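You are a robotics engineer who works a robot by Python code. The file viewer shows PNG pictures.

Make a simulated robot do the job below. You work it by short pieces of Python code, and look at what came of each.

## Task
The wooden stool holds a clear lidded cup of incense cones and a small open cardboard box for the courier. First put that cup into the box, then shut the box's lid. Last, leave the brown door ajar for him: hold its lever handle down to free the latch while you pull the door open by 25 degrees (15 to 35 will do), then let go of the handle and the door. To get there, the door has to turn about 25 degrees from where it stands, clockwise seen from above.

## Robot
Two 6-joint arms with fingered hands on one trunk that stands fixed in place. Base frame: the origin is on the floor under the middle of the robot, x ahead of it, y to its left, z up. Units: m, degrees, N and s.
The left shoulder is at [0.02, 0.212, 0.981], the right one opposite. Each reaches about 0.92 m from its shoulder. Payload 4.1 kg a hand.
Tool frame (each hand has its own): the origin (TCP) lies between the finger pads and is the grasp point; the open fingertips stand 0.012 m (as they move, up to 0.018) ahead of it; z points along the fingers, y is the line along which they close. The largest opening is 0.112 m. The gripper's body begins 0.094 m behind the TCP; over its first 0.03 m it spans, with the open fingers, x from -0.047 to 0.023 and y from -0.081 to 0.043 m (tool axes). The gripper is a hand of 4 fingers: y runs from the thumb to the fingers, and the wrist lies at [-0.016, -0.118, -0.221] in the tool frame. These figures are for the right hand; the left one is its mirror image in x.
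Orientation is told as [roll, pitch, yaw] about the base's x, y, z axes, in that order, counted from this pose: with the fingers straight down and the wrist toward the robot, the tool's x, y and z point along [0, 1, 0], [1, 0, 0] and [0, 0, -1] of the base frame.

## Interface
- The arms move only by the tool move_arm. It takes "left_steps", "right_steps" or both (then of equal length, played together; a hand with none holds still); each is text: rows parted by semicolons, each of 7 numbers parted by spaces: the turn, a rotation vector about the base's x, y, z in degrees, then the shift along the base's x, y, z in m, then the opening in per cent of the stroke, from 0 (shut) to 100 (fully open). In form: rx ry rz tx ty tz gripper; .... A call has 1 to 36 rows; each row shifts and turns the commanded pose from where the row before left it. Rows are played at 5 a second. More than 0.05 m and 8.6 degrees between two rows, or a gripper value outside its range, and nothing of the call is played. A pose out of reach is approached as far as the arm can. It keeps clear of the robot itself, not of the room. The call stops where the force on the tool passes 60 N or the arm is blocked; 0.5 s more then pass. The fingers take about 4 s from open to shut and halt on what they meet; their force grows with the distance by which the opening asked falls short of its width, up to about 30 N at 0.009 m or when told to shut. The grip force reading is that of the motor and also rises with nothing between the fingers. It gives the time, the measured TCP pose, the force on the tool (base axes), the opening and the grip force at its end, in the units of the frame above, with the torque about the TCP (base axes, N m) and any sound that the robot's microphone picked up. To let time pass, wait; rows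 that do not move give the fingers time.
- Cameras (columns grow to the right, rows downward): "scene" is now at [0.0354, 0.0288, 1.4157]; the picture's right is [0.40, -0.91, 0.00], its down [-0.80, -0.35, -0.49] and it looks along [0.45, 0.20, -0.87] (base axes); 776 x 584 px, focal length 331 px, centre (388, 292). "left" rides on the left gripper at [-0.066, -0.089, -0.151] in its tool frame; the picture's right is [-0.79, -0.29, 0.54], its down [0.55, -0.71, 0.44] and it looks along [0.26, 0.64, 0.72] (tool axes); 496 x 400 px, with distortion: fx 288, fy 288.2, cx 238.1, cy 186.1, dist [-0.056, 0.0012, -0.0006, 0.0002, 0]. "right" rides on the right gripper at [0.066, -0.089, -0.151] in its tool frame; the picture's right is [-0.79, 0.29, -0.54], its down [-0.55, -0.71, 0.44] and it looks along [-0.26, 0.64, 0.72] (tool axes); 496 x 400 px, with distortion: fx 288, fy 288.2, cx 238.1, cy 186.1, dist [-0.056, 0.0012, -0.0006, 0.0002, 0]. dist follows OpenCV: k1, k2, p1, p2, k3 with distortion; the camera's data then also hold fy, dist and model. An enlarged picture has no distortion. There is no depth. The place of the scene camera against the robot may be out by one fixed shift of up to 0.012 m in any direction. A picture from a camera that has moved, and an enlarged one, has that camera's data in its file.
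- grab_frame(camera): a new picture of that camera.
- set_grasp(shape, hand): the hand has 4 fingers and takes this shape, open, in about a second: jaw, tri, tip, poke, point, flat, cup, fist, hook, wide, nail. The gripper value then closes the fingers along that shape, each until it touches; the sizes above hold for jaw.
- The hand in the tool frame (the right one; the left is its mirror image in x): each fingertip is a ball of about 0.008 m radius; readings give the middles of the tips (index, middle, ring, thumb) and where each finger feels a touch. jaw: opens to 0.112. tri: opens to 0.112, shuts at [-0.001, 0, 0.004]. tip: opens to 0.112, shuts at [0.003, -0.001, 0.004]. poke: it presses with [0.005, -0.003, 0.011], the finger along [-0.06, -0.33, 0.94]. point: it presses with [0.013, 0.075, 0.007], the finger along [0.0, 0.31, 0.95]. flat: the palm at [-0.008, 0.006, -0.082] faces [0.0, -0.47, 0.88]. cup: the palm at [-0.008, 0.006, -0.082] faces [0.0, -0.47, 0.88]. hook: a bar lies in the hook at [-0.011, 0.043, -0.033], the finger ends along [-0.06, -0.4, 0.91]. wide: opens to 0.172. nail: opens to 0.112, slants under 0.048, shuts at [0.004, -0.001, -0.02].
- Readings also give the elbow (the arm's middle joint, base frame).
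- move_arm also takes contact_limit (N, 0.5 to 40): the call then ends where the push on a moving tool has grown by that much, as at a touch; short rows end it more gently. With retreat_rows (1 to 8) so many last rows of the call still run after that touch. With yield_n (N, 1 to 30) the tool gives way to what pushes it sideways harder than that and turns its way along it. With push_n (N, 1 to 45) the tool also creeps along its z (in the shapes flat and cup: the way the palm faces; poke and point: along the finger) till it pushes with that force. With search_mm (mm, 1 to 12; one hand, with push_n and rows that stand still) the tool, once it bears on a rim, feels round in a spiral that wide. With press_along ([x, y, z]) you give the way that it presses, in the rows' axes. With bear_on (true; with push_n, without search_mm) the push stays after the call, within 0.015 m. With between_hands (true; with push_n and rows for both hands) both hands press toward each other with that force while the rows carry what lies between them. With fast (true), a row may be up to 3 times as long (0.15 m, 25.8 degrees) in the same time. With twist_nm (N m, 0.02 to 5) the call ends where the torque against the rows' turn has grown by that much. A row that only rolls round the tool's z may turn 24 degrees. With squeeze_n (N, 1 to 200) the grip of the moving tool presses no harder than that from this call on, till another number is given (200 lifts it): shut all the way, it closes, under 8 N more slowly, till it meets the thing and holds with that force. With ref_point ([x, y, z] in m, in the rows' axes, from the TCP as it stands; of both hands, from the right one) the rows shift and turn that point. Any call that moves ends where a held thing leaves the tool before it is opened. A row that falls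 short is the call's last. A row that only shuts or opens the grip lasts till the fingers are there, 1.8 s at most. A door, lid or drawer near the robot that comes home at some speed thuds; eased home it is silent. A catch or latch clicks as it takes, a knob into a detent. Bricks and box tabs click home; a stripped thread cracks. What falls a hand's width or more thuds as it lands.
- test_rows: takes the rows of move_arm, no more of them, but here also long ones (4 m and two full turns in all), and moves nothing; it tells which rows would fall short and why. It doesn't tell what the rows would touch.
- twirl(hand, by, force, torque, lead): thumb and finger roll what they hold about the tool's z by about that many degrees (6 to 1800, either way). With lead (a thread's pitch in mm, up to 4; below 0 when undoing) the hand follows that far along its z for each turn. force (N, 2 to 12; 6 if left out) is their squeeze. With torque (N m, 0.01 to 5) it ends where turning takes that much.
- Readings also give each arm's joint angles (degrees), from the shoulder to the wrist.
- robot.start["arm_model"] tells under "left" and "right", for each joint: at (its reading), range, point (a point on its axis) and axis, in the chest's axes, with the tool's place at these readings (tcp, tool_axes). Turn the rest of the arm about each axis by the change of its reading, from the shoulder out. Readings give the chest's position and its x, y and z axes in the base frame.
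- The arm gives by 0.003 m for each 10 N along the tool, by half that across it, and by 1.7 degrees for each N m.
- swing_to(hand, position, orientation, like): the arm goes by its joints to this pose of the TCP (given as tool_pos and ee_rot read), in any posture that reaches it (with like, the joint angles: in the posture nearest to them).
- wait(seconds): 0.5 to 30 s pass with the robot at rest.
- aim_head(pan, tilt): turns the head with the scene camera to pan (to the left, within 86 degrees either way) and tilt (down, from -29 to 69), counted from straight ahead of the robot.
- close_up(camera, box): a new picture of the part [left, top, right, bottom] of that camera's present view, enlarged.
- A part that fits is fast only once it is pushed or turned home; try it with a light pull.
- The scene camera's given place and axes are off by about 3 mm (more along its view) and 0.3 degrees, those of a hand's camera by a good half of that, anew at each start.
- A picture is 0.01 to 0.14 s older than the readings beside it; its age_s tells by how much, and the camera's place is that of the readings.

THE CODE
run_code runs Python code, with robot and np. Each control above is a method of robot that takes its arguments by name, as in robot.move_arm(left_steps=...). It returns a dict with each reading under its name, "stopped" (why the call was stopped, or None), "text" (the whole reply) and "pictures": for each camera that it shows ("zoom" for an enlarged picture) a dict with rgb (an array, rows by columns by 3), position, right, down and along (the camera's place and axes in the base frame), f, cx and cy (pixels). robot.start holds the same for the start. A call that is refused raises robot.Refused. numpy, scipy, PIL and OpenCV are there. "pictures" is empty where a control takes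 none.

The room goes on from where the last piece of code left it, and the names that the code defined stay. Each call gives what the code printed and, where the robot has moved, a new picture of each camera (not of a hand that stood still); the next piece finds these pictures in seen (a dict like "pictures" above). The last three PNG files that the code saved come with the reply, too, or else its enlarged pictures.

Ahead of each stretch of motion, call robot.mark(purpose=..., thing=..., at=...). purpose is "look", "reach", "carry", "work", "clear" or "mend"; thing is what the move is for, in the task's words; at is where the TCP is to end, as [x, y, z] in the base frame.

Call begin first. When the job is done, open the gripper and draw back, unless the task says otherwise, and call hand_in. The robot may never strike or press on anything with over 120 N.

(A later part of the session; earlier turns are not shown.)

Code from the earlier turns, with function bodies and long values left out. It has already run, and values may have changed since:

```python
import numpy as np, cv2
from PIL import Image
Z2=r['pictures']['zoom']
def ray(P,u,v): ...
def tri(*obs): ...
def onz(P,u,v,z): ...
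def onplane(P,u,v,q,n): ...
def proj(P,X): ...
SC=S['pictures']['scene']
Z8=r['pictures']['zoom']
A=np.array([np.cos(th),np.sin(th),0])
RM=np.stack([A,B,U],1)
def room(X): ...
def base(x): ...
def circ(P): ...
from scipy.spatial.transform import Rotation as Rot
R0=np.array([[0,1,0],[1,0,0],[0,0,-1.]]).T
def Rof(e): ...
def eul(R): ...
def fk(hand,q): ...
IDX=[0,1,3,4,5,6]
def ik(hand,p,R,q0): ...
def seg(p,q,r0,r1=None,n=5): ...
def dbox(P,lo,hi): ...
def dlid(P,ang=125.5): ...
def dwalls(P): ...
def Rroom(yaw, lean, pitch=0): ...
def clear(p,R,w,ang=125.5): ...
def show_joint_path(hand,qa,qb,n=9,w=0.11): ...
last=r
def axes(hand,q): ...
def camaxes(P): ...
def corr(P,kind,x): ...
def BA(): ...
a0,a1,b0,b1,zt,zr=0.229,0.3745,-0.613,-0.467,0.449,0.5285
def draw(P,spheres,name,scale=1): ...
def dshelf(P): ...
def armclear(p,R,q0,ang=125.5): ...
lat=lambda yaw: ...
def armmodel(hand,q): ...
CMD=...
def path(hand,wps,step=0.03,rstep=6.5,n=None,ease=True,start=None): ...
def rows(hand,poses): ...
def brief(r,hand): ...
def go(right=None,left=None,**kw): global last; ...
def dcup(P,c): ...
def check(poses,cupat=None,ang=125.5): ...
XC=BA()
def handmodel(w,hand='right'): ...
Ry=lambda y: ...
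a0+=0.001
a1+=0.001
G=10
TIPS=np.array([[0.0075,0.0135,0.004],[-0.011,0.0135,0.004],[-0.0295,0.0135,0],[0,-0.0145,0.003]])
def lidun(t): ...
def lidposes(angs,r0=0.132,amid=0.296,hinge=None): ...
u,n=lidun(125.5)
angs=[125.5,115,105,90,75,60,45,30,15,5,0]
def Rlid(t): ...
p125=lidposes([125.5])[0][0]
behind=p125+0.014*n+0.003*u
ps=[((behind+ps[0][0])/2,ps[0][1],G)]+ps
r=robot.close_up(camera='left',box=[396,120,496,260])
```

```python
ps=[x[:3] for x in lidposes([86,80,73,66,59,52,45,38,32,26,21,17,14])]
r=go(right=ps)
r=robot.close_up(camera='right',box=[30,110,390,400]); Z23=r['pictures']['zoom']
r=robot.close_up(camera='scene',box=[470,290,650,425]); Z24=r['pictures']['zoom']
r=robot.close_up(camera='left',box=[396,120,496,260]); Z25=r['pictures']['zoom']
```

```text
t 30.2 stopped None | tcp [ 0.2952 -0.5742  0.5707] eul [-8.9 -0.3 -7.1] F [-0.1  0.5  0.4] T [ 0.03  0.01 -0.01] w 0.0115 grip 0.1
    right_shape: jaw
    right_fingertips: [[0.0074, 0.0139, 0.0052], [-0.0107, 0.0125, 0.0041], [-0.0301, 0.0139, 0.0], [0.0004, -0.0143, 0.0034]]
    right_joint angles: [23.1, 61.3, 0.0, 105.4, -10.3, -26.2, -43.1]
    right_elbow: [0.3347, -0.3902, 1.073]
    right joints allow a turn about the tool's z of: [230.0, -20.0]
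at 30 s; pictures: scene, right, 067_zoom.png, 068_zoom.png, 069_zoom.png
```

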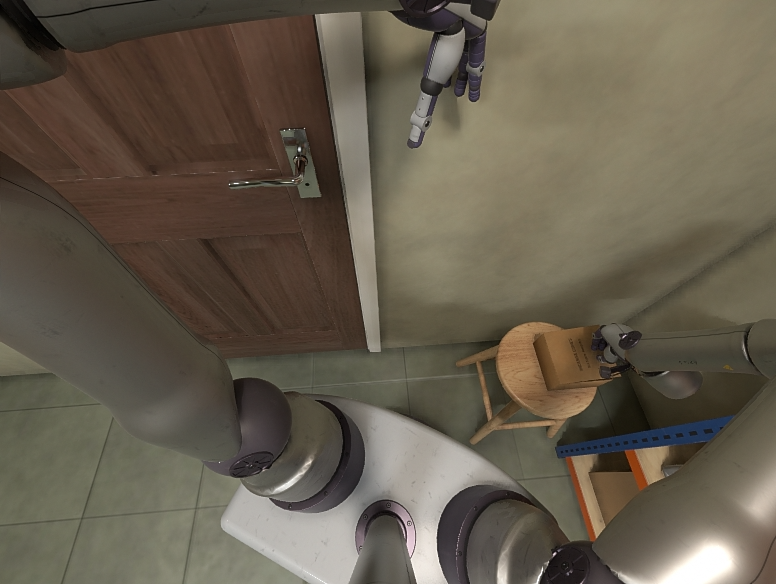

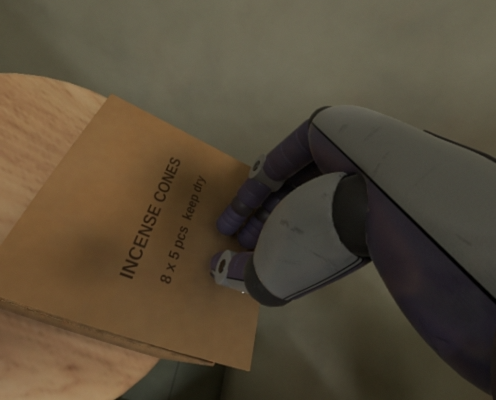

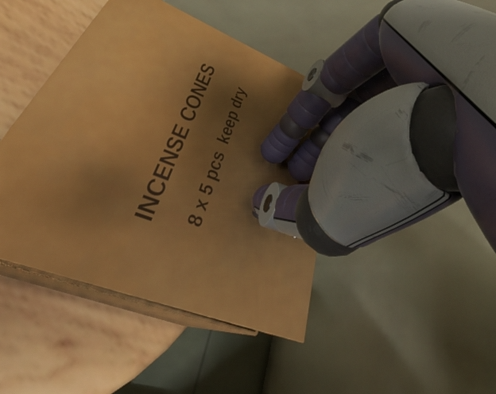

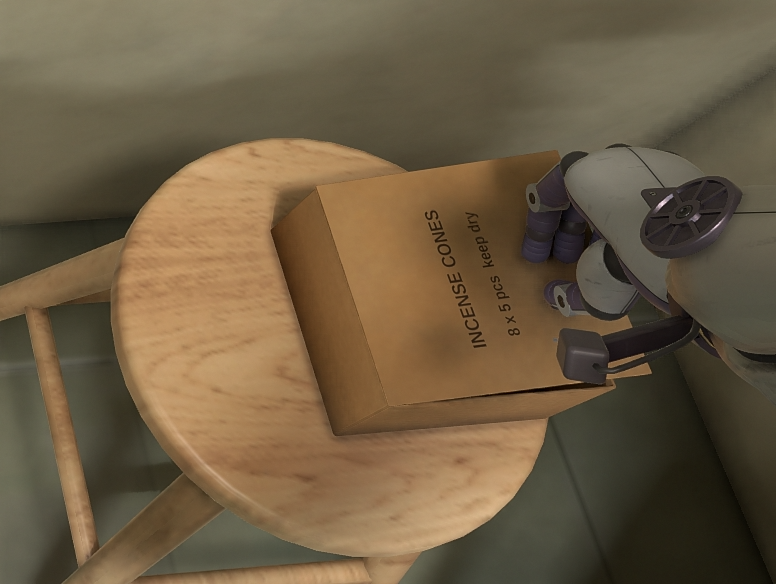

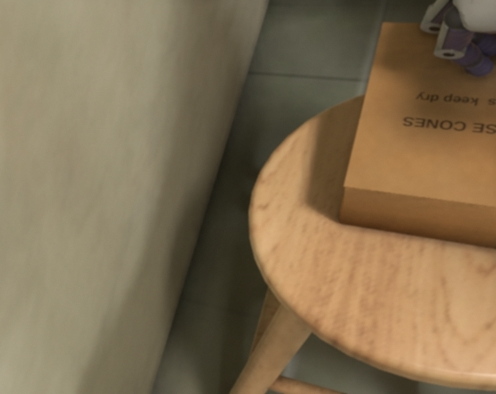

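```python
print('lid corner',room(tri((corr(Z23,'r',XC),305,343),(corr(Z24,'s',XC),651,374))[0]), room(onplane(corr(Z23,'r',XC),305,343,A*0.2305,A)))
p0,R_,_=CMD['right']
ps=[(np.array([p0[0],p0[1]-0.006*min(1,(p0[2]-z)/0.026),z]),R_,G) for z in (0.566,0.561,0.556,0.552,0.549,0.547,0.545,0.543,0.541,0.539)]
r=go(right=ps,contact_limit=8)
r=robot.close_up(camera='right',box=[30,110,390,400]); Z23=r['pictures']['zoom']
r=robot.close_up(camera='scene',box=[520,315,640,405]); Z24=r['pictures']['zoom']
```

```text
lid corner [ 0.2326 -0.6154  0.5617] [ 0.2305 -0.5888  0.5908]
t 32.8 stopped stopped in row 10 (right hand): the force on the tool changed by as much as was asked; the commanded pose now lies on the row's line, as far along as the tool got | tcp [ 0.2976 -0.58    0.5458] eul [-9.  -0.7 -7. ] F [0.  0.9 2.4] T [ 0.02 -0.05  0.05] w 0.0114 grip 0.1
    right_shape: jaw
    right_fingertips: [[0.0072, 0.0134, 0.0041], [-0.0107, 0.0125, 0.0041], [-0.0301, 0.0139, 0.0], [0.0004, -0.0143, 0.0034]]
    right_touch: [[0.0121, 0.0151, 0.0124], -, -, -]
    right_joint angles: [24.5, 65.0, 0.0, 102.3, -12.9, -27.1, -42.1]
    right_elbow: [0.341, -0.3907, 1.0467]
    right joints allow a turn about the tool's z of: [190.0, -20.0]
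    stopped in row 10 (right hand): the force on the tool changed by as much as was asked; the commanded pose now lies on the row's line, as far along as the tool got
at 33 s; pictures: scene, right, 072_zoom.png, 073_zoom.png
```

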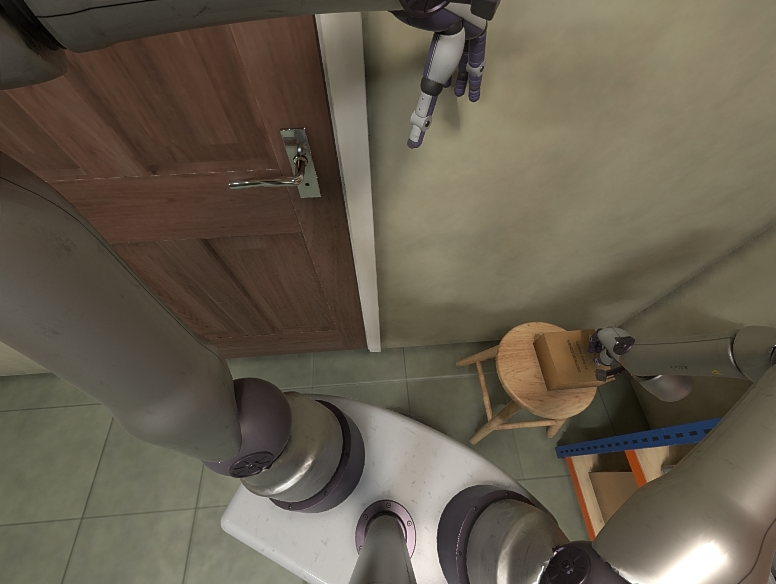

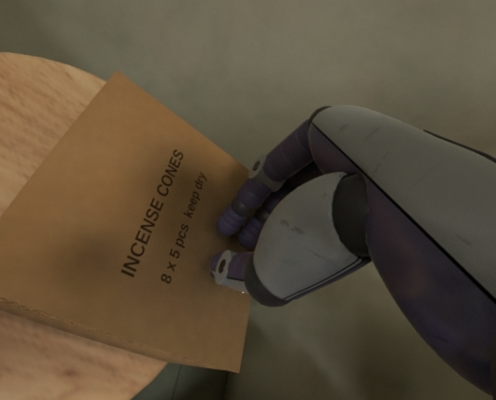

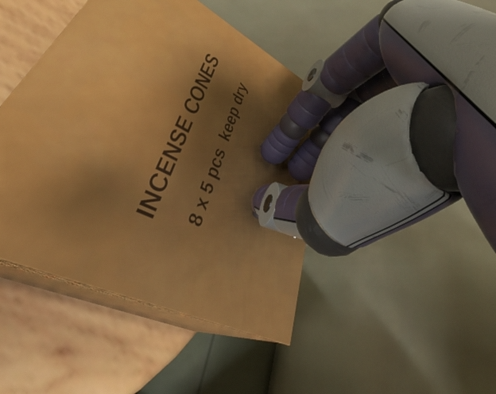

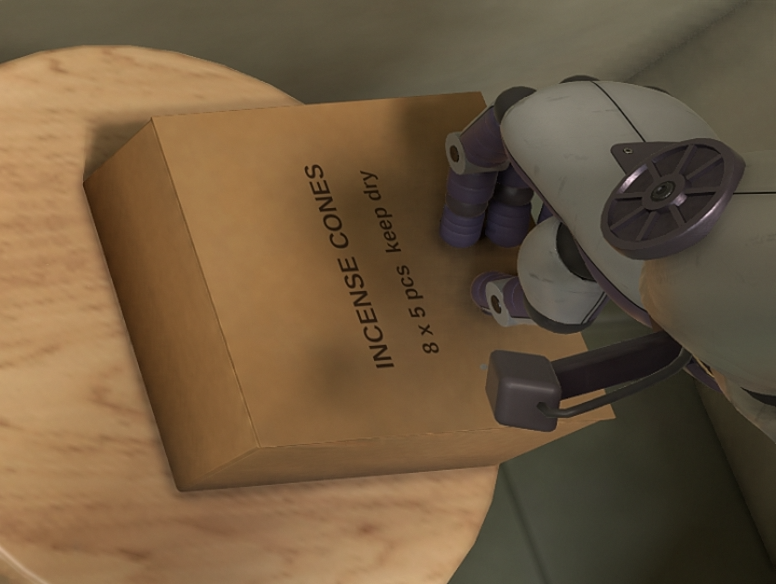

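```python
print([k for k in last.keys()])
p0,R_,_=CMD['right']
tgt=p0+[0.005,0.02,0.07]
robot.mark(purpose='clear',thing="box's lid",at=[float(x) for x in base(tgt)])
r=go(right=path('right',[(p0+[0,0.002,0.025],R_,G),(tgt,R_,30)],step=0.022))
r=robot.close_up(camera='right',box=[0,110,360,400]); Z23=r['pictures']['zoom']
r=robot.close_up(camera='scene',box=[520,315,640,405]); Z24=r['pictures']['zoom']
```

```text
['stopped', 'text', 'time_s', 'left_tool_pos', 'left_ee_rot', 'left_ft_force', 'left_torque', 'left_gripper_width', 'left_finger_force', 'left_shape', 'left_fingertips', 'left_joint angles', 'left_elbow', 'right_tool_pos', 'right_ee_rot', 'right_ft_force', 'right_torque', 'right_gripper_width', 'right_finger_force', 'right_shape', 'right_fingertips', 'right_touch', 'right_joint angles', 'right_elbow', "right joints allow a turn about the tool's z of", 'chest position', 'chest axes', 'head pan, tilt', 'stopped in row 10 (right hand)', 'pictures']
t 34.1 stopped None | tcp [ 0.3027 -0.558   0.6158] eul [-9.1 -0.2 -7. ] F [-0.4 -0.1 -0.1] T [0.   0.02 0.  ] w 0.0325 grip 0.1
    right_shape: jaw
    right_fingertips: [[0.0084, 0.0248, 0.0047], [-0.011, 0.0236, 0.0045], [-0.0311, 0.0242, -0.0004], [-0.0002, -0.0242, 0.0029]]
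    right_joint angles: [19.3, 55.4, 0.0, 110.2, -5.1, -25.0, -45.0]
    right_elbow: [0.3274, -0.3755, 1.1136]
    right joints allow a turn about the tool's z of: [230.0, -20.0]
at 34 s; pictures: scene, right, 076_zoom.png, 077_zoom.png
```

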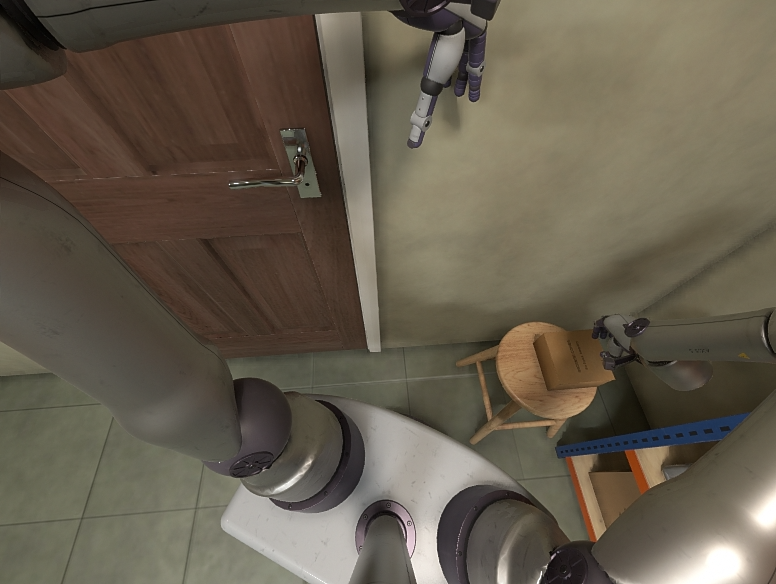

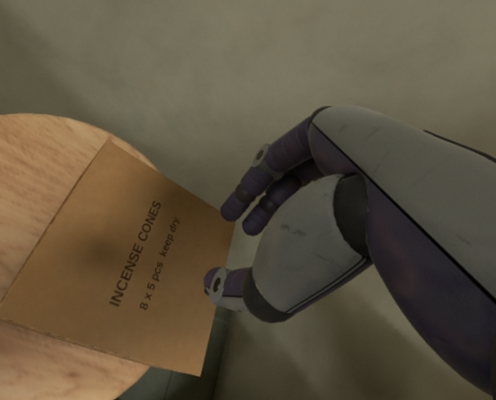

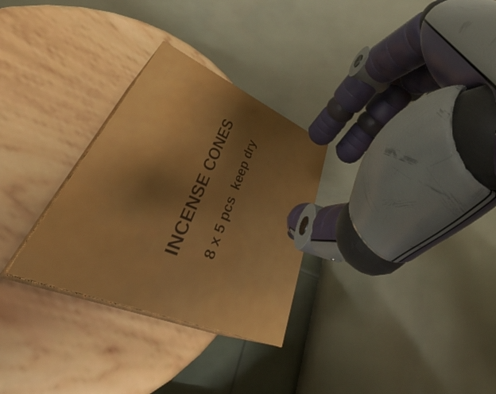

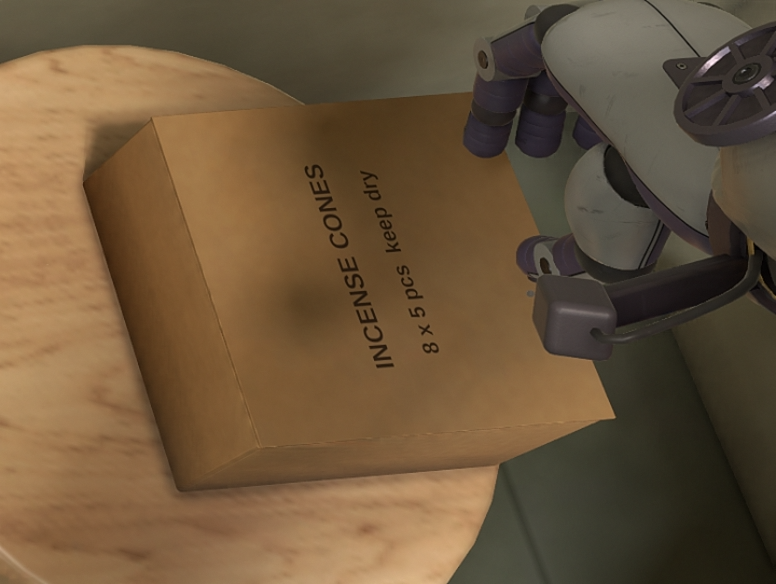

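```python
robot.mark(purpose='look',thing='brown door',at=[float(x) for x in last['right_tool_pos']])
r=robot.aim_head(pan=72,tilt=42); 
print(r['head pan, tilt'])
D0=robot.grab_frame(camera='scene')['pictures']['scene']; print(D0['position'],room(D0['position']))
Q=corr(Z8,'s',XC)
for px in [(590,385),(508,389),(300,404),(95,419)]: print('door bottom',room(onz(Q,*px,0.008)),room(onz(Q,*px,0.0)))
for px in [(597,387),(599,395),(637,395),(640,383),(775,373)]: print('frame/wall',room(onz(Q,*px,0.0)))
```

```text
[72.0, 42.0]
[-0.0015  0.088   1.4429] [0.0403 0.0783 1.4429]
door bottom [0.5525 0.0604 0.008 ] [0.5553 0.0607 0.    ]
door bottom [0.5548 0.1636 0.008 ] [0.5576 0.1645 0.    ]
door bottom [0.5541 0.4234 0.008 ] [0.557  0.4258 0.    ]
door bottom [0.5533 0.6762 0.008 ] [0.5561 0.68   0.    ]
frame/wall [0.552 0.052 0.   ]
frame/wall [0.5413 0.0499 0.    ]
frame/wall [0.5378 0.002  0.    ]
frame/wall [ 0.5534 -0.0028  0.    ]
frame/wall [ 0.5541 -0.1754  0.    ]
at 36 s; pictures: scene
```

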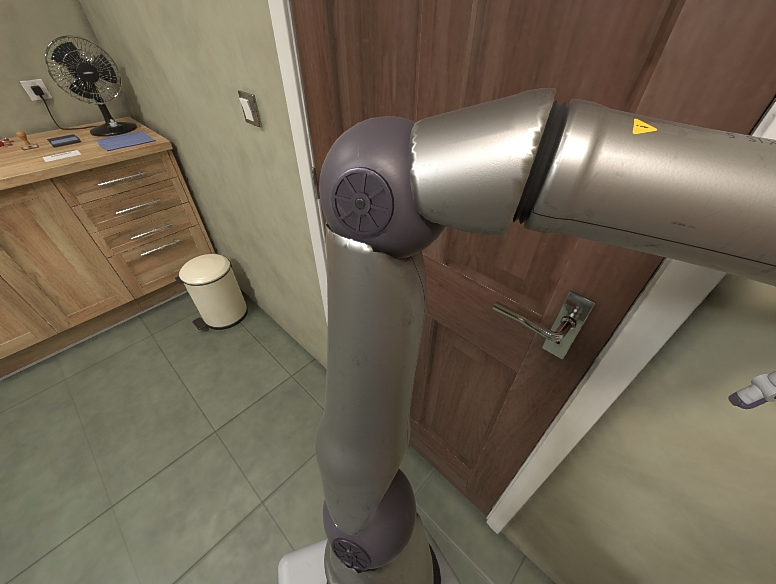

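```python
r=robot.close_up(camera='scene',box=[480,275,610,373]); D1=r['pictures']['zoom']
r=robot.close_up(camera='scene',box=[200,60,400,210]); D2=r['pictures']['zoom']
r=robot.close_up(camera='scene',box=[390,420,560,548]); D3=r['pictures']['zoom']
```

```text
at 36 s; pictures: 082_zoom.png, 083_zoom.png, 084_zoom.png
```

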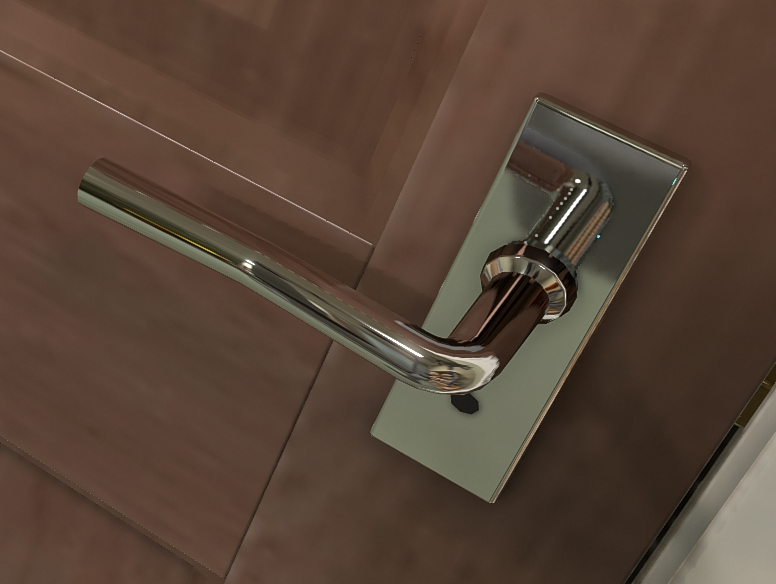

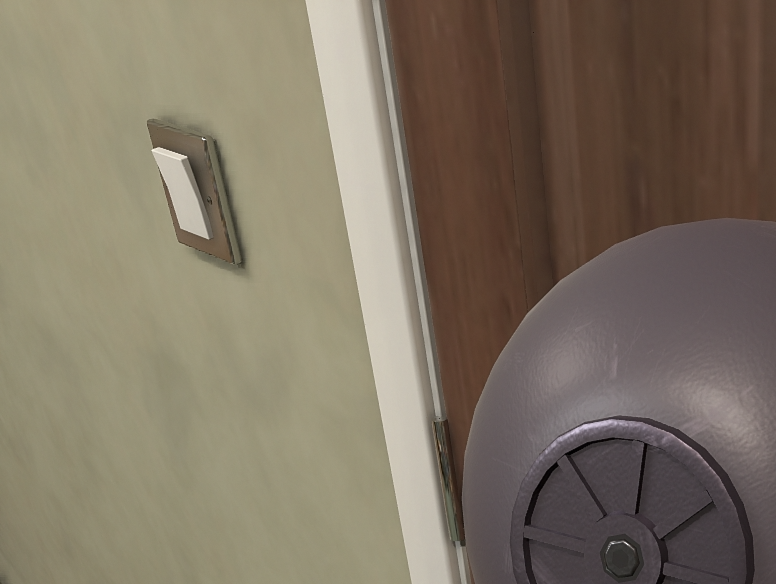

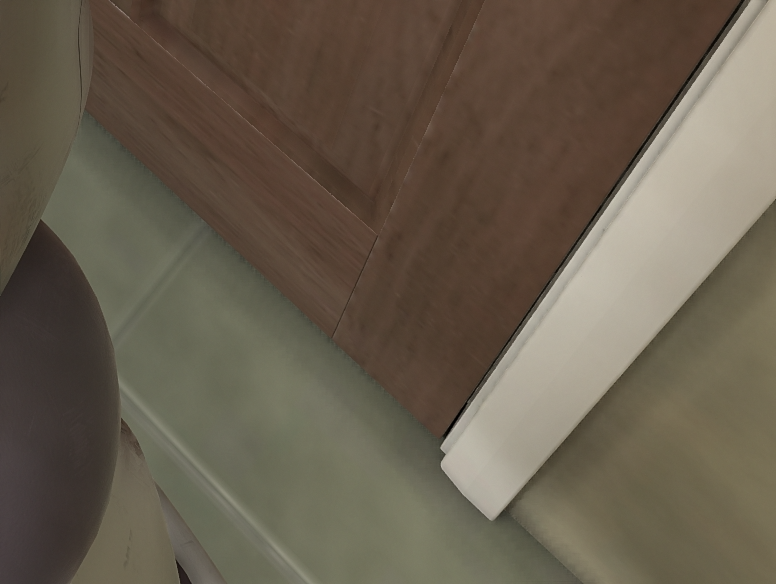

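```python
Qa,Qb=corr(Z2,'s',XC),corr(D1,'s',XC)
for nme,a,b in [('plate TL',(319,137),(536,98)),('plate TR',(432,134),(686,167)),('plate BL',(415,446),(371,433)),('plate BR',(505,441),(492,502)),('keyhole',(444,386),(465,403)),('rail corner',(317,315),(372,245)),('lever end',(89,387),(88,180)),('lever kink',(229,374),(253,262)),('collar',(413,278),(527,286))]:
    X,e=tri((Qa,*a),(Qb,*b)); print(nme,room(X),e,'| on a=.547',room(onplane(Qa,*a,A*0.547,A)),room(onplane(Qb,*b,A*0.547,A)))
Q=corr(D2,'s',XC)
print('hinge',room(onplane(Q,439,421,A*0.547,A)),room(onplane(Q,457,543,A*0.547,A)),'door edge',room(onplane(Q,385,0,A*0.554,A)),'switch',room(onplane(Q,190,190,A*0.547,A)))
Q=corr(D3,'s',XC)
for px in [(441,438),(332,338),(88,113)]: print(room(onz(Q,*px,0.008)))
for px in [(441,463),(494,520),(510,510),(585,583)]: print(room(onz(Q,*px,0.0)))
Q=corr(D0,'s',XC)
print('bin',room(onz(Q,228,328,0)),'cabinet',room(onz(Q,0,381,0)),room(onz(Q,180,297,0)))
def armmodel(hand,q):
    p,R,pts=fk(hand,q); ax=axes(hand,q); w=pts[5]; s=1 if hand=='right' else -1; o=s*ax[3]
    L=seg(w-0.02*s*ax[5],w+0.07*s*ax[5],0.04,0.036,5)+seg(w+0.07*s*ax[5],pts[4],0.036,0.042,7)+seg(pts[4],pts[3],0.042,0.045,3)+seg(pts[3],pts[1],0.045,0.05,9)
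    return np.array(L)
draw(Q,armmodel('left',last['left_joint angles']),'ov.png',1.3)
draw(corr(SC,'s',XC),armmodel('left',last['left_joint angles']),'ov2.png',1.3)
```

```text
plate TL [0.5394 0.1403 1.0856] [0.0001, 0.0001] | on a=.547 [0.547  0.1424 1.0807] [0.547  0.1414 1.0799]
plate TR [0.5376 0.101  1.0865] [0.0003, 0.0003] | on a=.547 [0.547  0.103  1.0798] [0.547  0.1014 1.0801]
plate BL [0.5392 0.1403 0.9404] [0.0001, 0.0001] | on a=.547 [0.547  0.1425 0.9327] [0.547  0.1413 0.9326]
plate BR [0.5349 0.1008 0.9449] [0.0002, 0.0002] | on a=.547 [0.547  0.1032 0.9328] [0.547  0.1014 0.9328]
keyhole [0.5354 0.1202 0.9759] [0.0, 0.0] | on a=.547 [0.547  0.1229 0.9655] [0.547  0.1213 0.9649]
rail corner [0.5453 0.1641 1.0061] [0.0, 0.0] | on a=.547 [0.547  0.1646 1.0048] [0.547  0.1644 1.0046]
lever end [0.4822 0.2321 1.0321] [0.0001, 0.0001] | on a=.547 [0.547  0.266  0.9746] [0.547  0.2555 0.971 ]
lever kink [0.4712 0.1771 1.0449] [0.0002, 0.0002] | on a=.547 [0.547  0.2081 0.9776] [0.547  0.1952 0.9743]
collar [0.5318 0.1199 1.0316] [0.0003, 0.0003] | on a=.547 [0.547  0.1234 1.0199] [0.547  0.1214 1.0183]
hinge [0.547  0.8441 1.0931] [0.547  0.8446 1.0008] door edge [0.554  0.8448 1.3364] switch [0.547  1.1375 1.1917]
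[0.5562 0.0598 0.008 ]
[0.5551 0.165  0.008 ]
[0.5532 0.4383 0.008 ]
[0.5439 0.0504 0.    ]
[ 0.5398 -0.      0.    ]
[ 0.5545 -0.0058  0.    ]
[ 0.5529 -0.0711  0.    ]
bin [0.3279 1.6431 0.    ] cabinet [-0.6347  2.1268  0.    ] [0.2384 2.1174 0.    ]
at 36 s; pictures: ov.png, ov2.png
```

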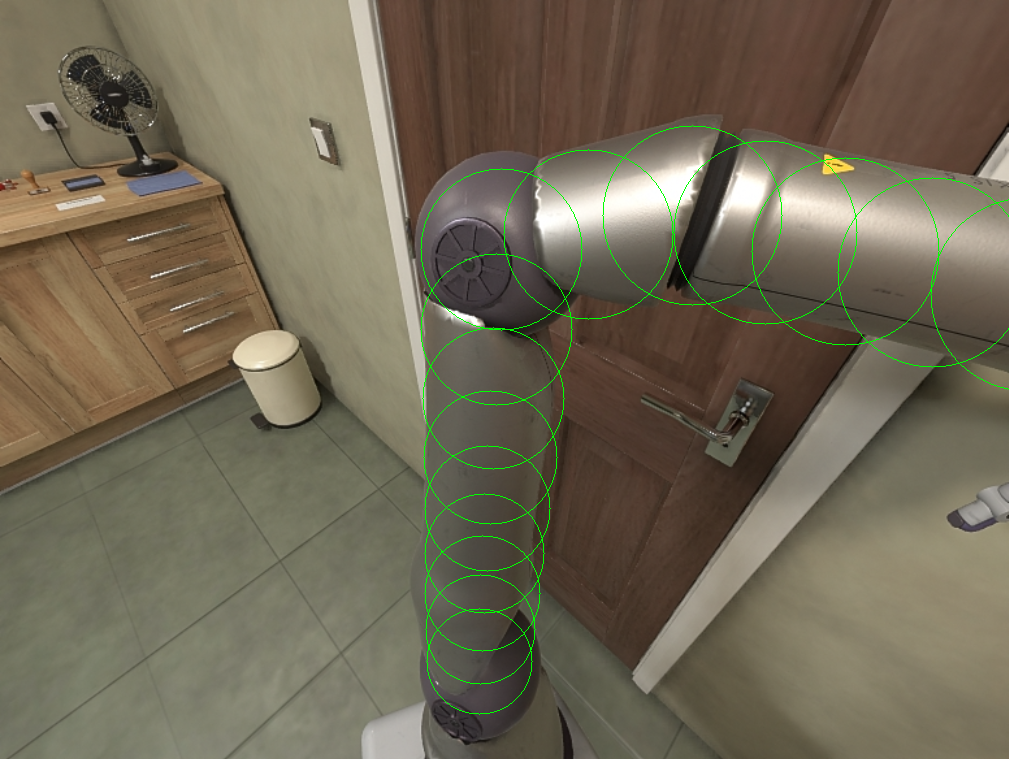

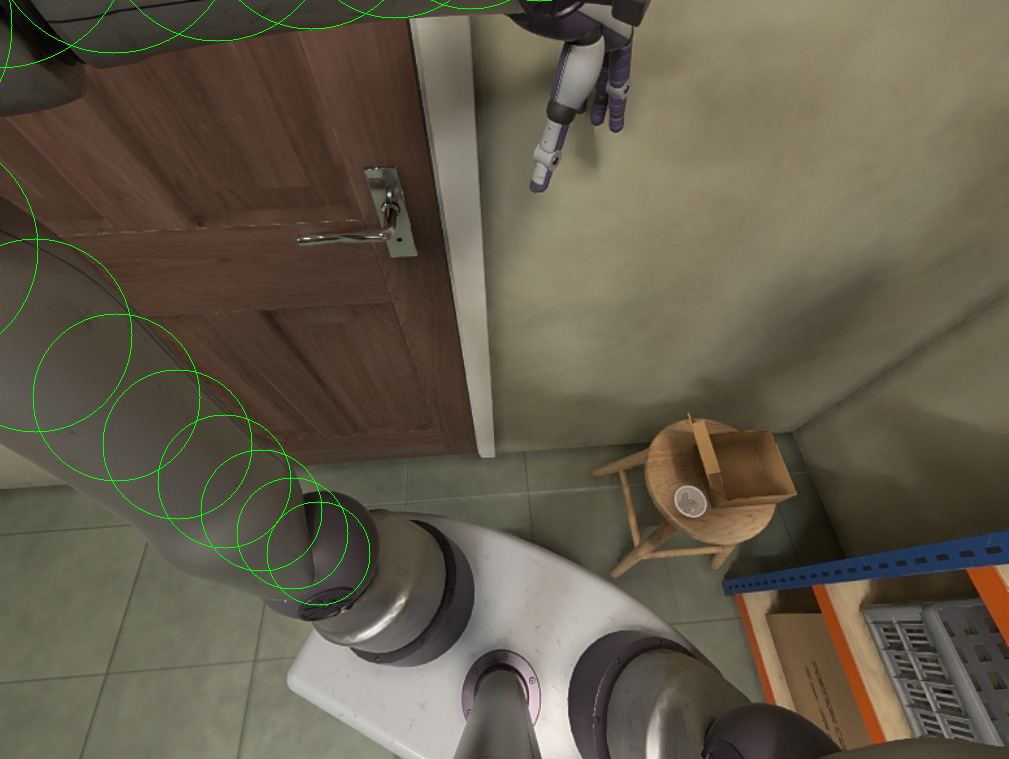

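```python
HG=np.array([0.547,0.845,0]); SP=np.array([0.487,0.121,1.026])
Rz=lambda d:Rot.from_euler('z',d,degrees=True).as_matrix()
Rx=lambda d:Rot.from_euler('x',d,degrees=True).as_matrix()
Ryy=lambda d:Rot.from_euler('y',d,degrees=True).as_matrix()
def doorpose(phi,lev,roll,pitch,yaw=0,rg=0.072,bar=(0.011,0.04,-0.045),off=(0,0,0)):
    g=SP+Rx(-lev)@np.array([0,rg,0])+np.array(off)
    R=Rx(-roll)@Rz(yaw)@Ryy(-pitch)@R0
    p=g-R@np.array(bar)
    return HG+Rz(-phi)@(p-HG),Rz(-phi)@R
ql=last['left_joint angles']
for pitch in (-25,-10,0,15):
    q=ql; print('pitch',pitch)
    for phi,lev,roll in [(0,0,0),(0,20,20),(0,40,40),(7,40,40),(14,40,40),(18,40,40),(22,40,40),(22,30,30),(22,20,20),(22,10,10),(22,0,0)]:
        p,R=doorpose(phi,lev,roll,pitch); q,e=ik('left',base(p),RM@R,q); pts=room(fk('left',q)[2])
        print('  ',phi,lev,q[IDX].round(0),'e %.3f'%e,'elb',pts[3].round(2),'wr',pts[5].round(2))
```

```text
pitch -25
   0 0 [  1.  -9. 126. -31.  56.  41.] e 0.000 elb [0.15 0.3  1.33] wr [0.42 0.2  1.25]
   0 20 [ 17.  -9. 123.  -2.  45.  11.] e 0.000 elb [0.16 0.29 1.33] wr [0.42 0.27 1.21]
   0 40 [ 35.  -2. 118.  33.  50. -26.] e 0.000 elb [0.2  0.29 1.33] wr [0.42 0.33 1.15]
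   7 40 [ 42. -10. 127.  32.  57. -37.] e 0.000 elb [0.15 0.28 1.34] wr [0.36 0.35 1.15]
   14 40 [ 54. -16. 132.  29.  67. -52.] e 0.000 elb [0.12 0.26 1.34] wr [0.3  0.37 1.15]
   18 40 [ 64. -17. 134.  26.  72. -62.] e 0.000 elb [0.12 0.25 1.35] wr [0.26 0.39 1.15]
   22 40 [ 74. -17. 135.  21.  77. -74.] e 0.000 elb [0.13 0.24 1.35] wr [0.23 0.41 1.15]
   22 30 [ 69. -25. 135.  18.  73. -68.] e 0.000 elb [0.08 0.21 1.35] wr [0.22 0.39 1.18]
   22 20 [ 59. -34. 137.  12.  69. -57.] e 0.000 elb [0.02 0.19 1.34] wr [0.21 0.36 1.21]
   22 10 [ 33. -46. 141.  -2.  68. -28.] e 0.000 elb [-0.07  0.25  1.3 ] wr [0.2  0.33 1.24]
   22 0 [-13. -55. 144. -20.  84.  19.] e 0.015 elb [-0.06  0.43  1.19] wr [0.2  0.31 1.25]
pitch -10
   0 0 [  1. -17. 141. -52.  40.  59.] e 0.000 elb [0.11 0.32 1.33] wr [0.36 0.2  1.23]
   0 20 [ 15. -16. 138. -14.  22.  24.] e 0.000 elb [0.11 0.3  1.33] wr [0.36 0.26 1.19]
   0 40 [ 37.  -7. 128.  49.  35. -42.] e 0.000 elb [0.17 0.29 1.33] wr [0.36 0.31 1.13]
   7 40 [ 49. -15. 135.  48.  48. -55.] e 0.000 elb [0.12 0.27 1.34] wr [0.3  0.34 1.13]
   14 40 [ 68. -18. 139.  43.  64. -71.] e 0.000 elb [0.11 0.24 1.35] wr [0.24 0.37 1.13]
   18 40 [ 81. -18. 139.  37.  72. -83.] e 0.000 elb [0.13 0.23 1.35] wr [0.21 0.39 1.13]
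   22 40 [ 93. -15. 137.  31.  78. -94.] e 0.000 elb [0.15 0.23 1.35] wr [0.17 0.42 1.13]
   22 30 [ 92. -23. 137.  31.  76. -95.] e 0.000 elb [0.13 0.19 1.35] wr [0.17 0.4  1.16]
   22 20 [ 92. -31. 138.  30.  73. -95.] e 0.000 elb [0.1  0.15 1.35] wr [0.16 0.37 1.19]
   22 10 [ 90. -39. 138.  30.  70. -94.] e 0.000 elb [0.08 0.1  1.35] wr [0.15 0.35 1.21]
   22 0 [ 78. -49. 140.  24.  62. -83.] e 0.000 elb [0.   0.08 1.32] wr [0.13 0.31 1.23]
pitch 0
   0 0 [  5. -19. 147. -67.  31.  70.] e 0.013 elb [0.1  0.32 1.33] wr [0.35 0.2  1.21]
   0 20 [ 18. -18. 147. -26.   7.  33.] e 0.009 elb [0.1  0.3  1.33] wr [0.34 0.27 1.17]
   0 40 [ 14. -16. 147.   8.  -0.  13.] e 0.031 elb [0.11 0.3  1.33] wr [0.32 0.25 1.14]
   7 40 [ 57. -16. 141.  63.  46. -73.] e 0.000 elb [0.12 0.26 1.35] wr [0.26 0.32 1.11]
   14 40 [ 80. -18. 143.  52.  66. -88.] e 0.000 elb [0.13 0.23 1.35] wr [0.2  0.36 1.11]
   18 40 [ 93. -16. 142.  44.  75. -98.] e 0.000 elb [0.15 0.23 1.35] wr [0.17 0.39 1.11]
   22 40 [ 104.  -12.  140.   36.   81. -107.] e 0.000 elb [0.17 0.25 1.34] wr [0.14 0.42 1.11]
   22 30 [ 106.  -18.  139.   37.   80. -111.] e 0.000 elb [0.16 0.21 1.35] wr [0.13 0.4  1.14]
   22 20 [ 109.  -25.  139.   39.   79. -115.] e 0.000 elb [0.16 0.17 1.35] wr [0.12 0.38 1.17]
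   22 10 [ 114.  -31.  139.   41.   80. -122.] e 0.000 elb [0.16 0.13 1.35] wr [0.11 0.35 1.19]
   22 0 [ 124.  -36.  139.   43.   83. -132.] e 0.000 elb [0.19 0.09 1.34] wr [0.1  0.33 1.2 ]
pitch 15
   0 0 [ 12. -18. 147. -82.  24.  79.] e 0.054 elb [0.1  0.31 1.33] wr [0.35 0.21 1.21]
   0 20 [ 14. -16. 147.  42. -15. -33.] e 0.001 elb [0.11 0.31 1.33] wr [0.29 0.24 1.12]
   0 40 [ 12. -14. 147.  30. -12.  -6.] e 0.037 elb [0.12 0.3  1.33] wr [0.31 0.24 1.12]
   7 40 [ 68. -13. 147.  82.  52. -99.] e 0.014 elb [0.14 0.26 1.34] wr [0.24 0.31 1.08]
   14 40 [  93.  -12.  147.   62.   72. -107.] e 0.016 elb [0.16 0.25 1.34] wr [0.17 0.36 1.08]
   18 40 [ 108.   -8.  147.   52.   80. -118.] e 0.006 elb [0.17 0.28 1.34] wr [0.13 0.38 1.08]
   22 40 [ 118.   -3.  144.   42.   84. -125.] e 0.000 elb [0.18 0.3  1.33] wr [0.09 0.4  1.08]
   22 30 [ 121.   -9.  143.   43.   85. -131.] e 0.000 elb [0.18 0.27 1.34] wr [0.09 0.39 1.1 ]
   22 20 [ 125.  -14.  143.   45.   87. -137.] e 0.000 elb [0.18 0.24 1.34] wr [0.08 0.38 1.12]
   22 10 [ 129.  -19.  143.   47.   88. -144.] e 0.003 elb [0.19 0.21 1.35] wr [0.08 0.36 1.14]
   22 0 [ 129.  -24.  142.   49.   89. -147.] e 0.015 elb [0.2  0.17 1.35] wr [0.09 0.35 1.16]
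at 36 s; pictures: none, as the robot has not moved
```

```python
PITCH=-15
ppre,Rpre=doorpose(0,0,4,PITCH,off=(-0.022,0,0.085))
p0,R_,_=CMD['left']; print(p0,ppre)
ps=path('left',[((0.425,0.03,1.125),Rx(-2)@Rz(-20)@Ryy(9)@R0,100),(ppre,Rpre,100)],step=0.032)
q=last['left_joint angles']
for p,R,g in ps:
    q,e=ik('left',base(p),RM@R,q); H=handmodel(0.112,'left'); P=p+H[:,:3]@R.T; M=armmodel('left',q); PM=room(M[:,:3])
    print(p.round(3),q[IDX].round(0),round(e,4),'hand amax %.3f arm amax %.3f'%((P[:,0]+H[:,3]).max(),(PM[:,0]+M[:,3]).max()))
print(robot.test_rows(left_steps=rows('left',ps))['text'])
full=ps+[(*doorpose(*x,PITCH),100) for x in [(0,0,0),(0,20,20),(0,40,40),(5,40,40),(10,40,40),(14,40,40),(18,40,40),(20,40,40),(22,40,40),(24,40,40),(22,30,30),(22,20,20),(22,10,15),(22,0,15)]]
print(len(ps)); print(robot.test_rows(left_steps=rows('left',full))['text'])
```

```text
[ 0.4535 -0.0967  1.1559] [0.4147 0.1797 1.0787]
[ 0.449 -0.083  1.153] [-37.   3. 104. -37.  55.  37.] 0.0 hand amax 0.529 arm amax 0.428
[ 0.444 -0.064  1.149] [-37.   1. 106. -37.  57.  40.] 0.0 hand amax 0.524 arm amax 0.423
[ 0.438 -0.041  1.143] [-36.  -2. 109. -37.  59.  43.] 0.0 hand amax 0.518 arm amax 0.418
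[ 0.432 -0.015  1.137] [-35.  -4. 111. -38.  61.  46.] 0.0 hand amax 0.512 arm amax 0.414
[0.427 0.013 1.13 ] [-34.  -7. 114. -37.  63.  49.] 0.0 hand amax 0.507 arm amax 0.411
[0.424 0.041 1.122] [-32. -10. 116. -37.  64.  50.] 0.0 hand amax 0.502 arm amax 0.410
[0.421 0.07  1.114] [-29. -13. 118. -37.  65.  51.] 0.0 hand amax 0.498 arm amax 0.410
[0.418 0.098 1.105] [-25. -15. 120. -36.  65.  51.] 0.0 hand amax 0.494 arm amax 0.410
[0.417 0.123 1.097] [-21. -18. 121. -35.  65.  50.] 0.0 hand amax 0.491 arm amax 0.409
[0.415 0.146 1.09 ] [-17. -19. 122. -34.  64.  49.] 0.0 hand amax 0.489 arm amax 0.410
[0.415 0.165 1.084] [-13. -20. 123. -34.  64.  47.] 0.0 hand amax 0.488 arm amax 0.410
[0.415 0.18  1.079] [ -9. -21. 123. -33.  63.  46.] 0.0 hand amax 0.488 arm amax 0.411
every row is in reach
left fingertips at the last pose, as now bent (base frame): [[0.339, 0.371, 1.06], [0.329, 0.392, 1.058], [0.319, 0.413, 1.06], [0.225, 0.326, 1.093]]
12
every row is in reach
left fingertips at the last pose, as now bent (base frame): [[0.107, 0.314, 0.981], [0.105, 0.336, 0.974], [0.104, 0.36, 0.972], [-0.017, 0.322, 1.011]]
at 36 s; pictures: scene
```

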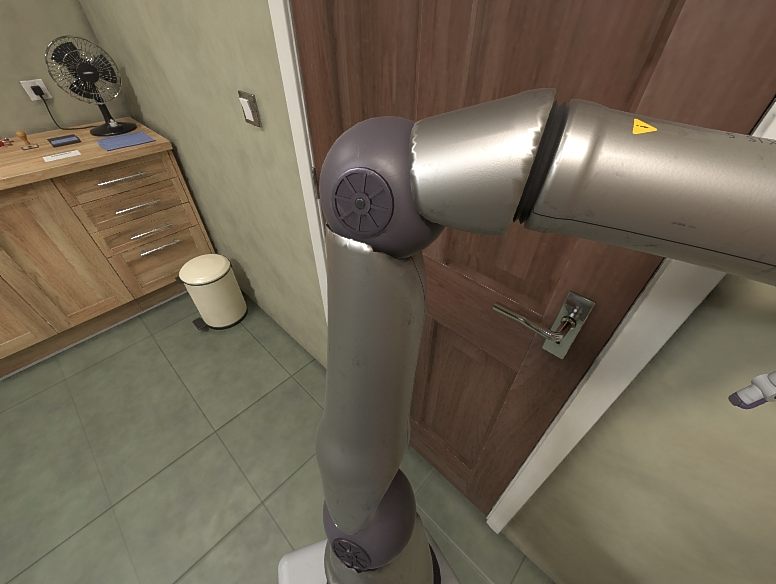

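```python
ppre,Rpre=doorpose(0,0,4,PITCH,off=(-0.015,0,0.10))
ps=path('left',[((0.428,0.03,1.132),Rx(-2)@Rz(-20)@Ryy(9)@R0,100),(ppre,Rpre,100)],step=0.032)
robot.mark(purpose='reach',thing='lever handle of the brown door',at=[float(x) for x in base(doorpose(0,0,0,PITCH)[0])])
r=go(left=ps)
r=robot.set_grasp(shape='hook',hand='left'); last=r; brief(r,'left')
r=robot.close_up(camera='scene',box=[400,160,680,370]); D4=r['pictures']['zoom']
```

```text
t 38.4 stopped None | tcp [0.4214 0.1808 1.095 ] eul [-4.5 14.7 -1.2] F [-0.   0.4  0.2] T [ 0.01 -0.03 -0.01] w 0.1116 grip 0.1
    left_shape: jaw
    left_fingertips: [[-0.0113, 0.0626, 0.0037], [0.0113, 0.0648, 0.0046], [0.034, 0.0649, -0.0003], [0.0001, -0.0643, 0.0025]]
    left_joint angles: [-9.7, -20.4, 0.0, 119.3, -31.8, 65.6, 44.3]
    left_elbow: [-0.0754, 0.3503, 1.313]
    left joints allow a turn about the tool's z of: [120.0, -100.0]
t 40.0 stopped None | tcp [0.4214 0.1806 1.0951] eul [-4.3 14.9 -1.1] F [-0.3  0.1 -0.3] T [-0.01 -0.05 -0.01] w 0.0403 grip 0.0
    left_shape: hook
    left_fingertips: [[-0.0107, 0.0465, -0.0084], [0.0107, 0.0553, 0.001], [0.0328, 0.0515, -0.0052], [-0.0523, 0.0561, -0.0473]]
    left_joint angles: [-9.9, -20.4, 0.0, 119.4, -32.1, 65.7, 44.5]
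    left_elbow: [-0.077, 0.3494, 1.3149]
at 40 s; pictures: scene, left, 090_zoom.png
```

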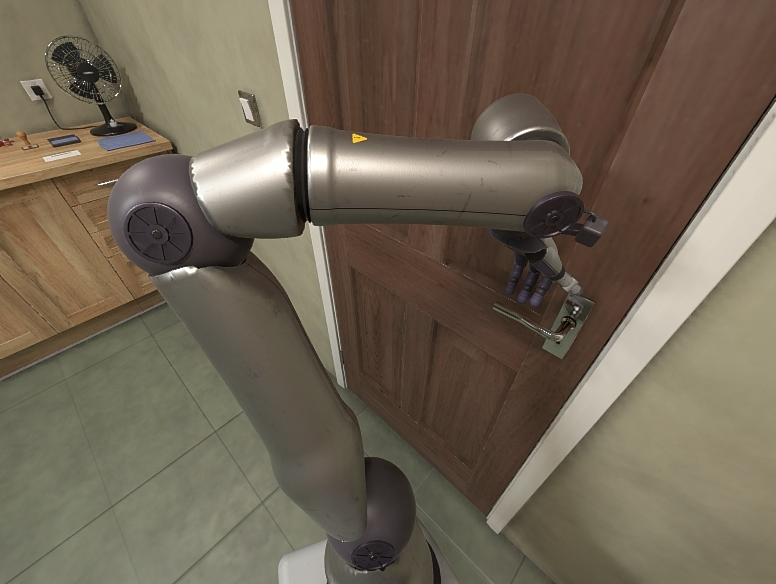

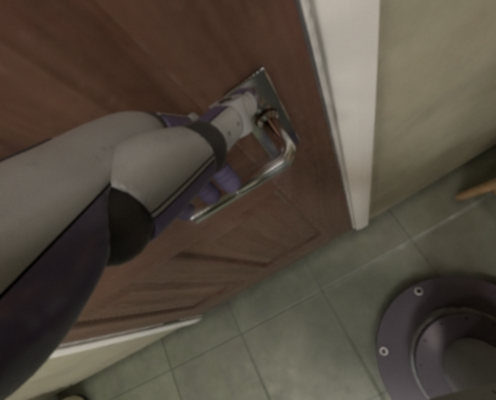

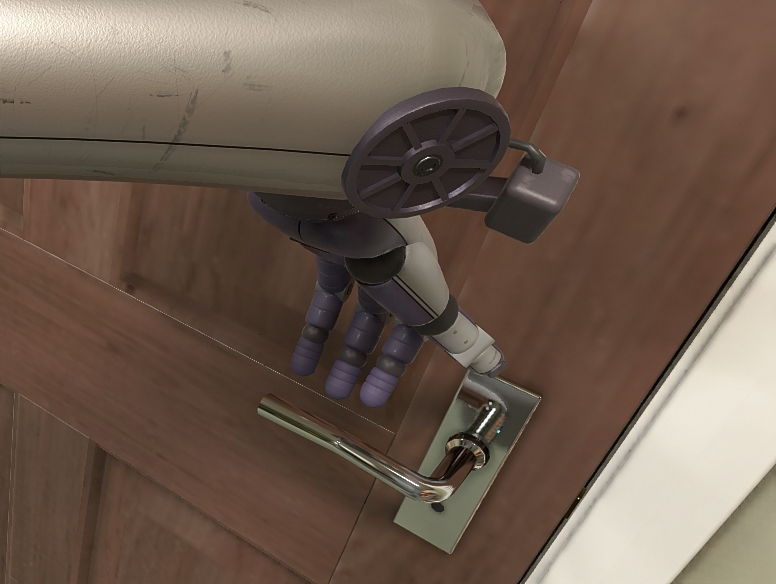

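```python
L1=seen['left']; Q=corr(L1,'l',XC)
for px in [(376,345),(385,308),(410,284),(440,276),(480,281),(385,388)]:
    X=onz(Q,*px,0.015); print(X,room(X),np.linalg.norm(X[:2]))
r=robot.close_up(camera='left',box=[150,55,360,225]); L2=r['pictures']['zoom']
r=robot.close_up(camera='left',box=[170,130,294,230]); L3=r['pictures']['zoom']
r=robot.close_up(camera='scene',box=[485,245,605,335]); D5=r['pictures']['zoom']
Image.fromarray(L2['rgb']).resize((L2['rgb'].shape[1]*2,L2['rgb'].shape[0]*2),Image.LANCZOS).save('a.png')
Image.fromarray(L3['rgb']).resize((L3['rgb'].shape[1]*2,L3['rgb'].shape[0]*2),Image.LANCZOS).save('b.png')
Image.fromarray(D5['rgb']).save('c.png')
```

```text
[0.0273 0.2643 0.015 ] [0.1489 0.22   0.015 ] 0.26567905367772127
[0.1571 0.2223 0.015 ] [0.2436 0.1217 0.015 ] 0.27226649508856937
[0.2437 0.1288 0.015 ] [ 0.2756 -0.0017  0.015 ] 0.2756403298166487
[0.2718 0.0271 0.015 ] [ 0.2524 -0.1046  0.015 ] 0.2731607035399563
[ 0.2537 -0.095   0.015 ] [ 0.1787 -0.2036  0.015 ] 0.27089708768202225
[-0.1131  0.245   0.015 ] [0.0161 0.2694 0.015 ] 0.2698791296381873
at 40 s; pictures: a.png, b.png, c.png
```

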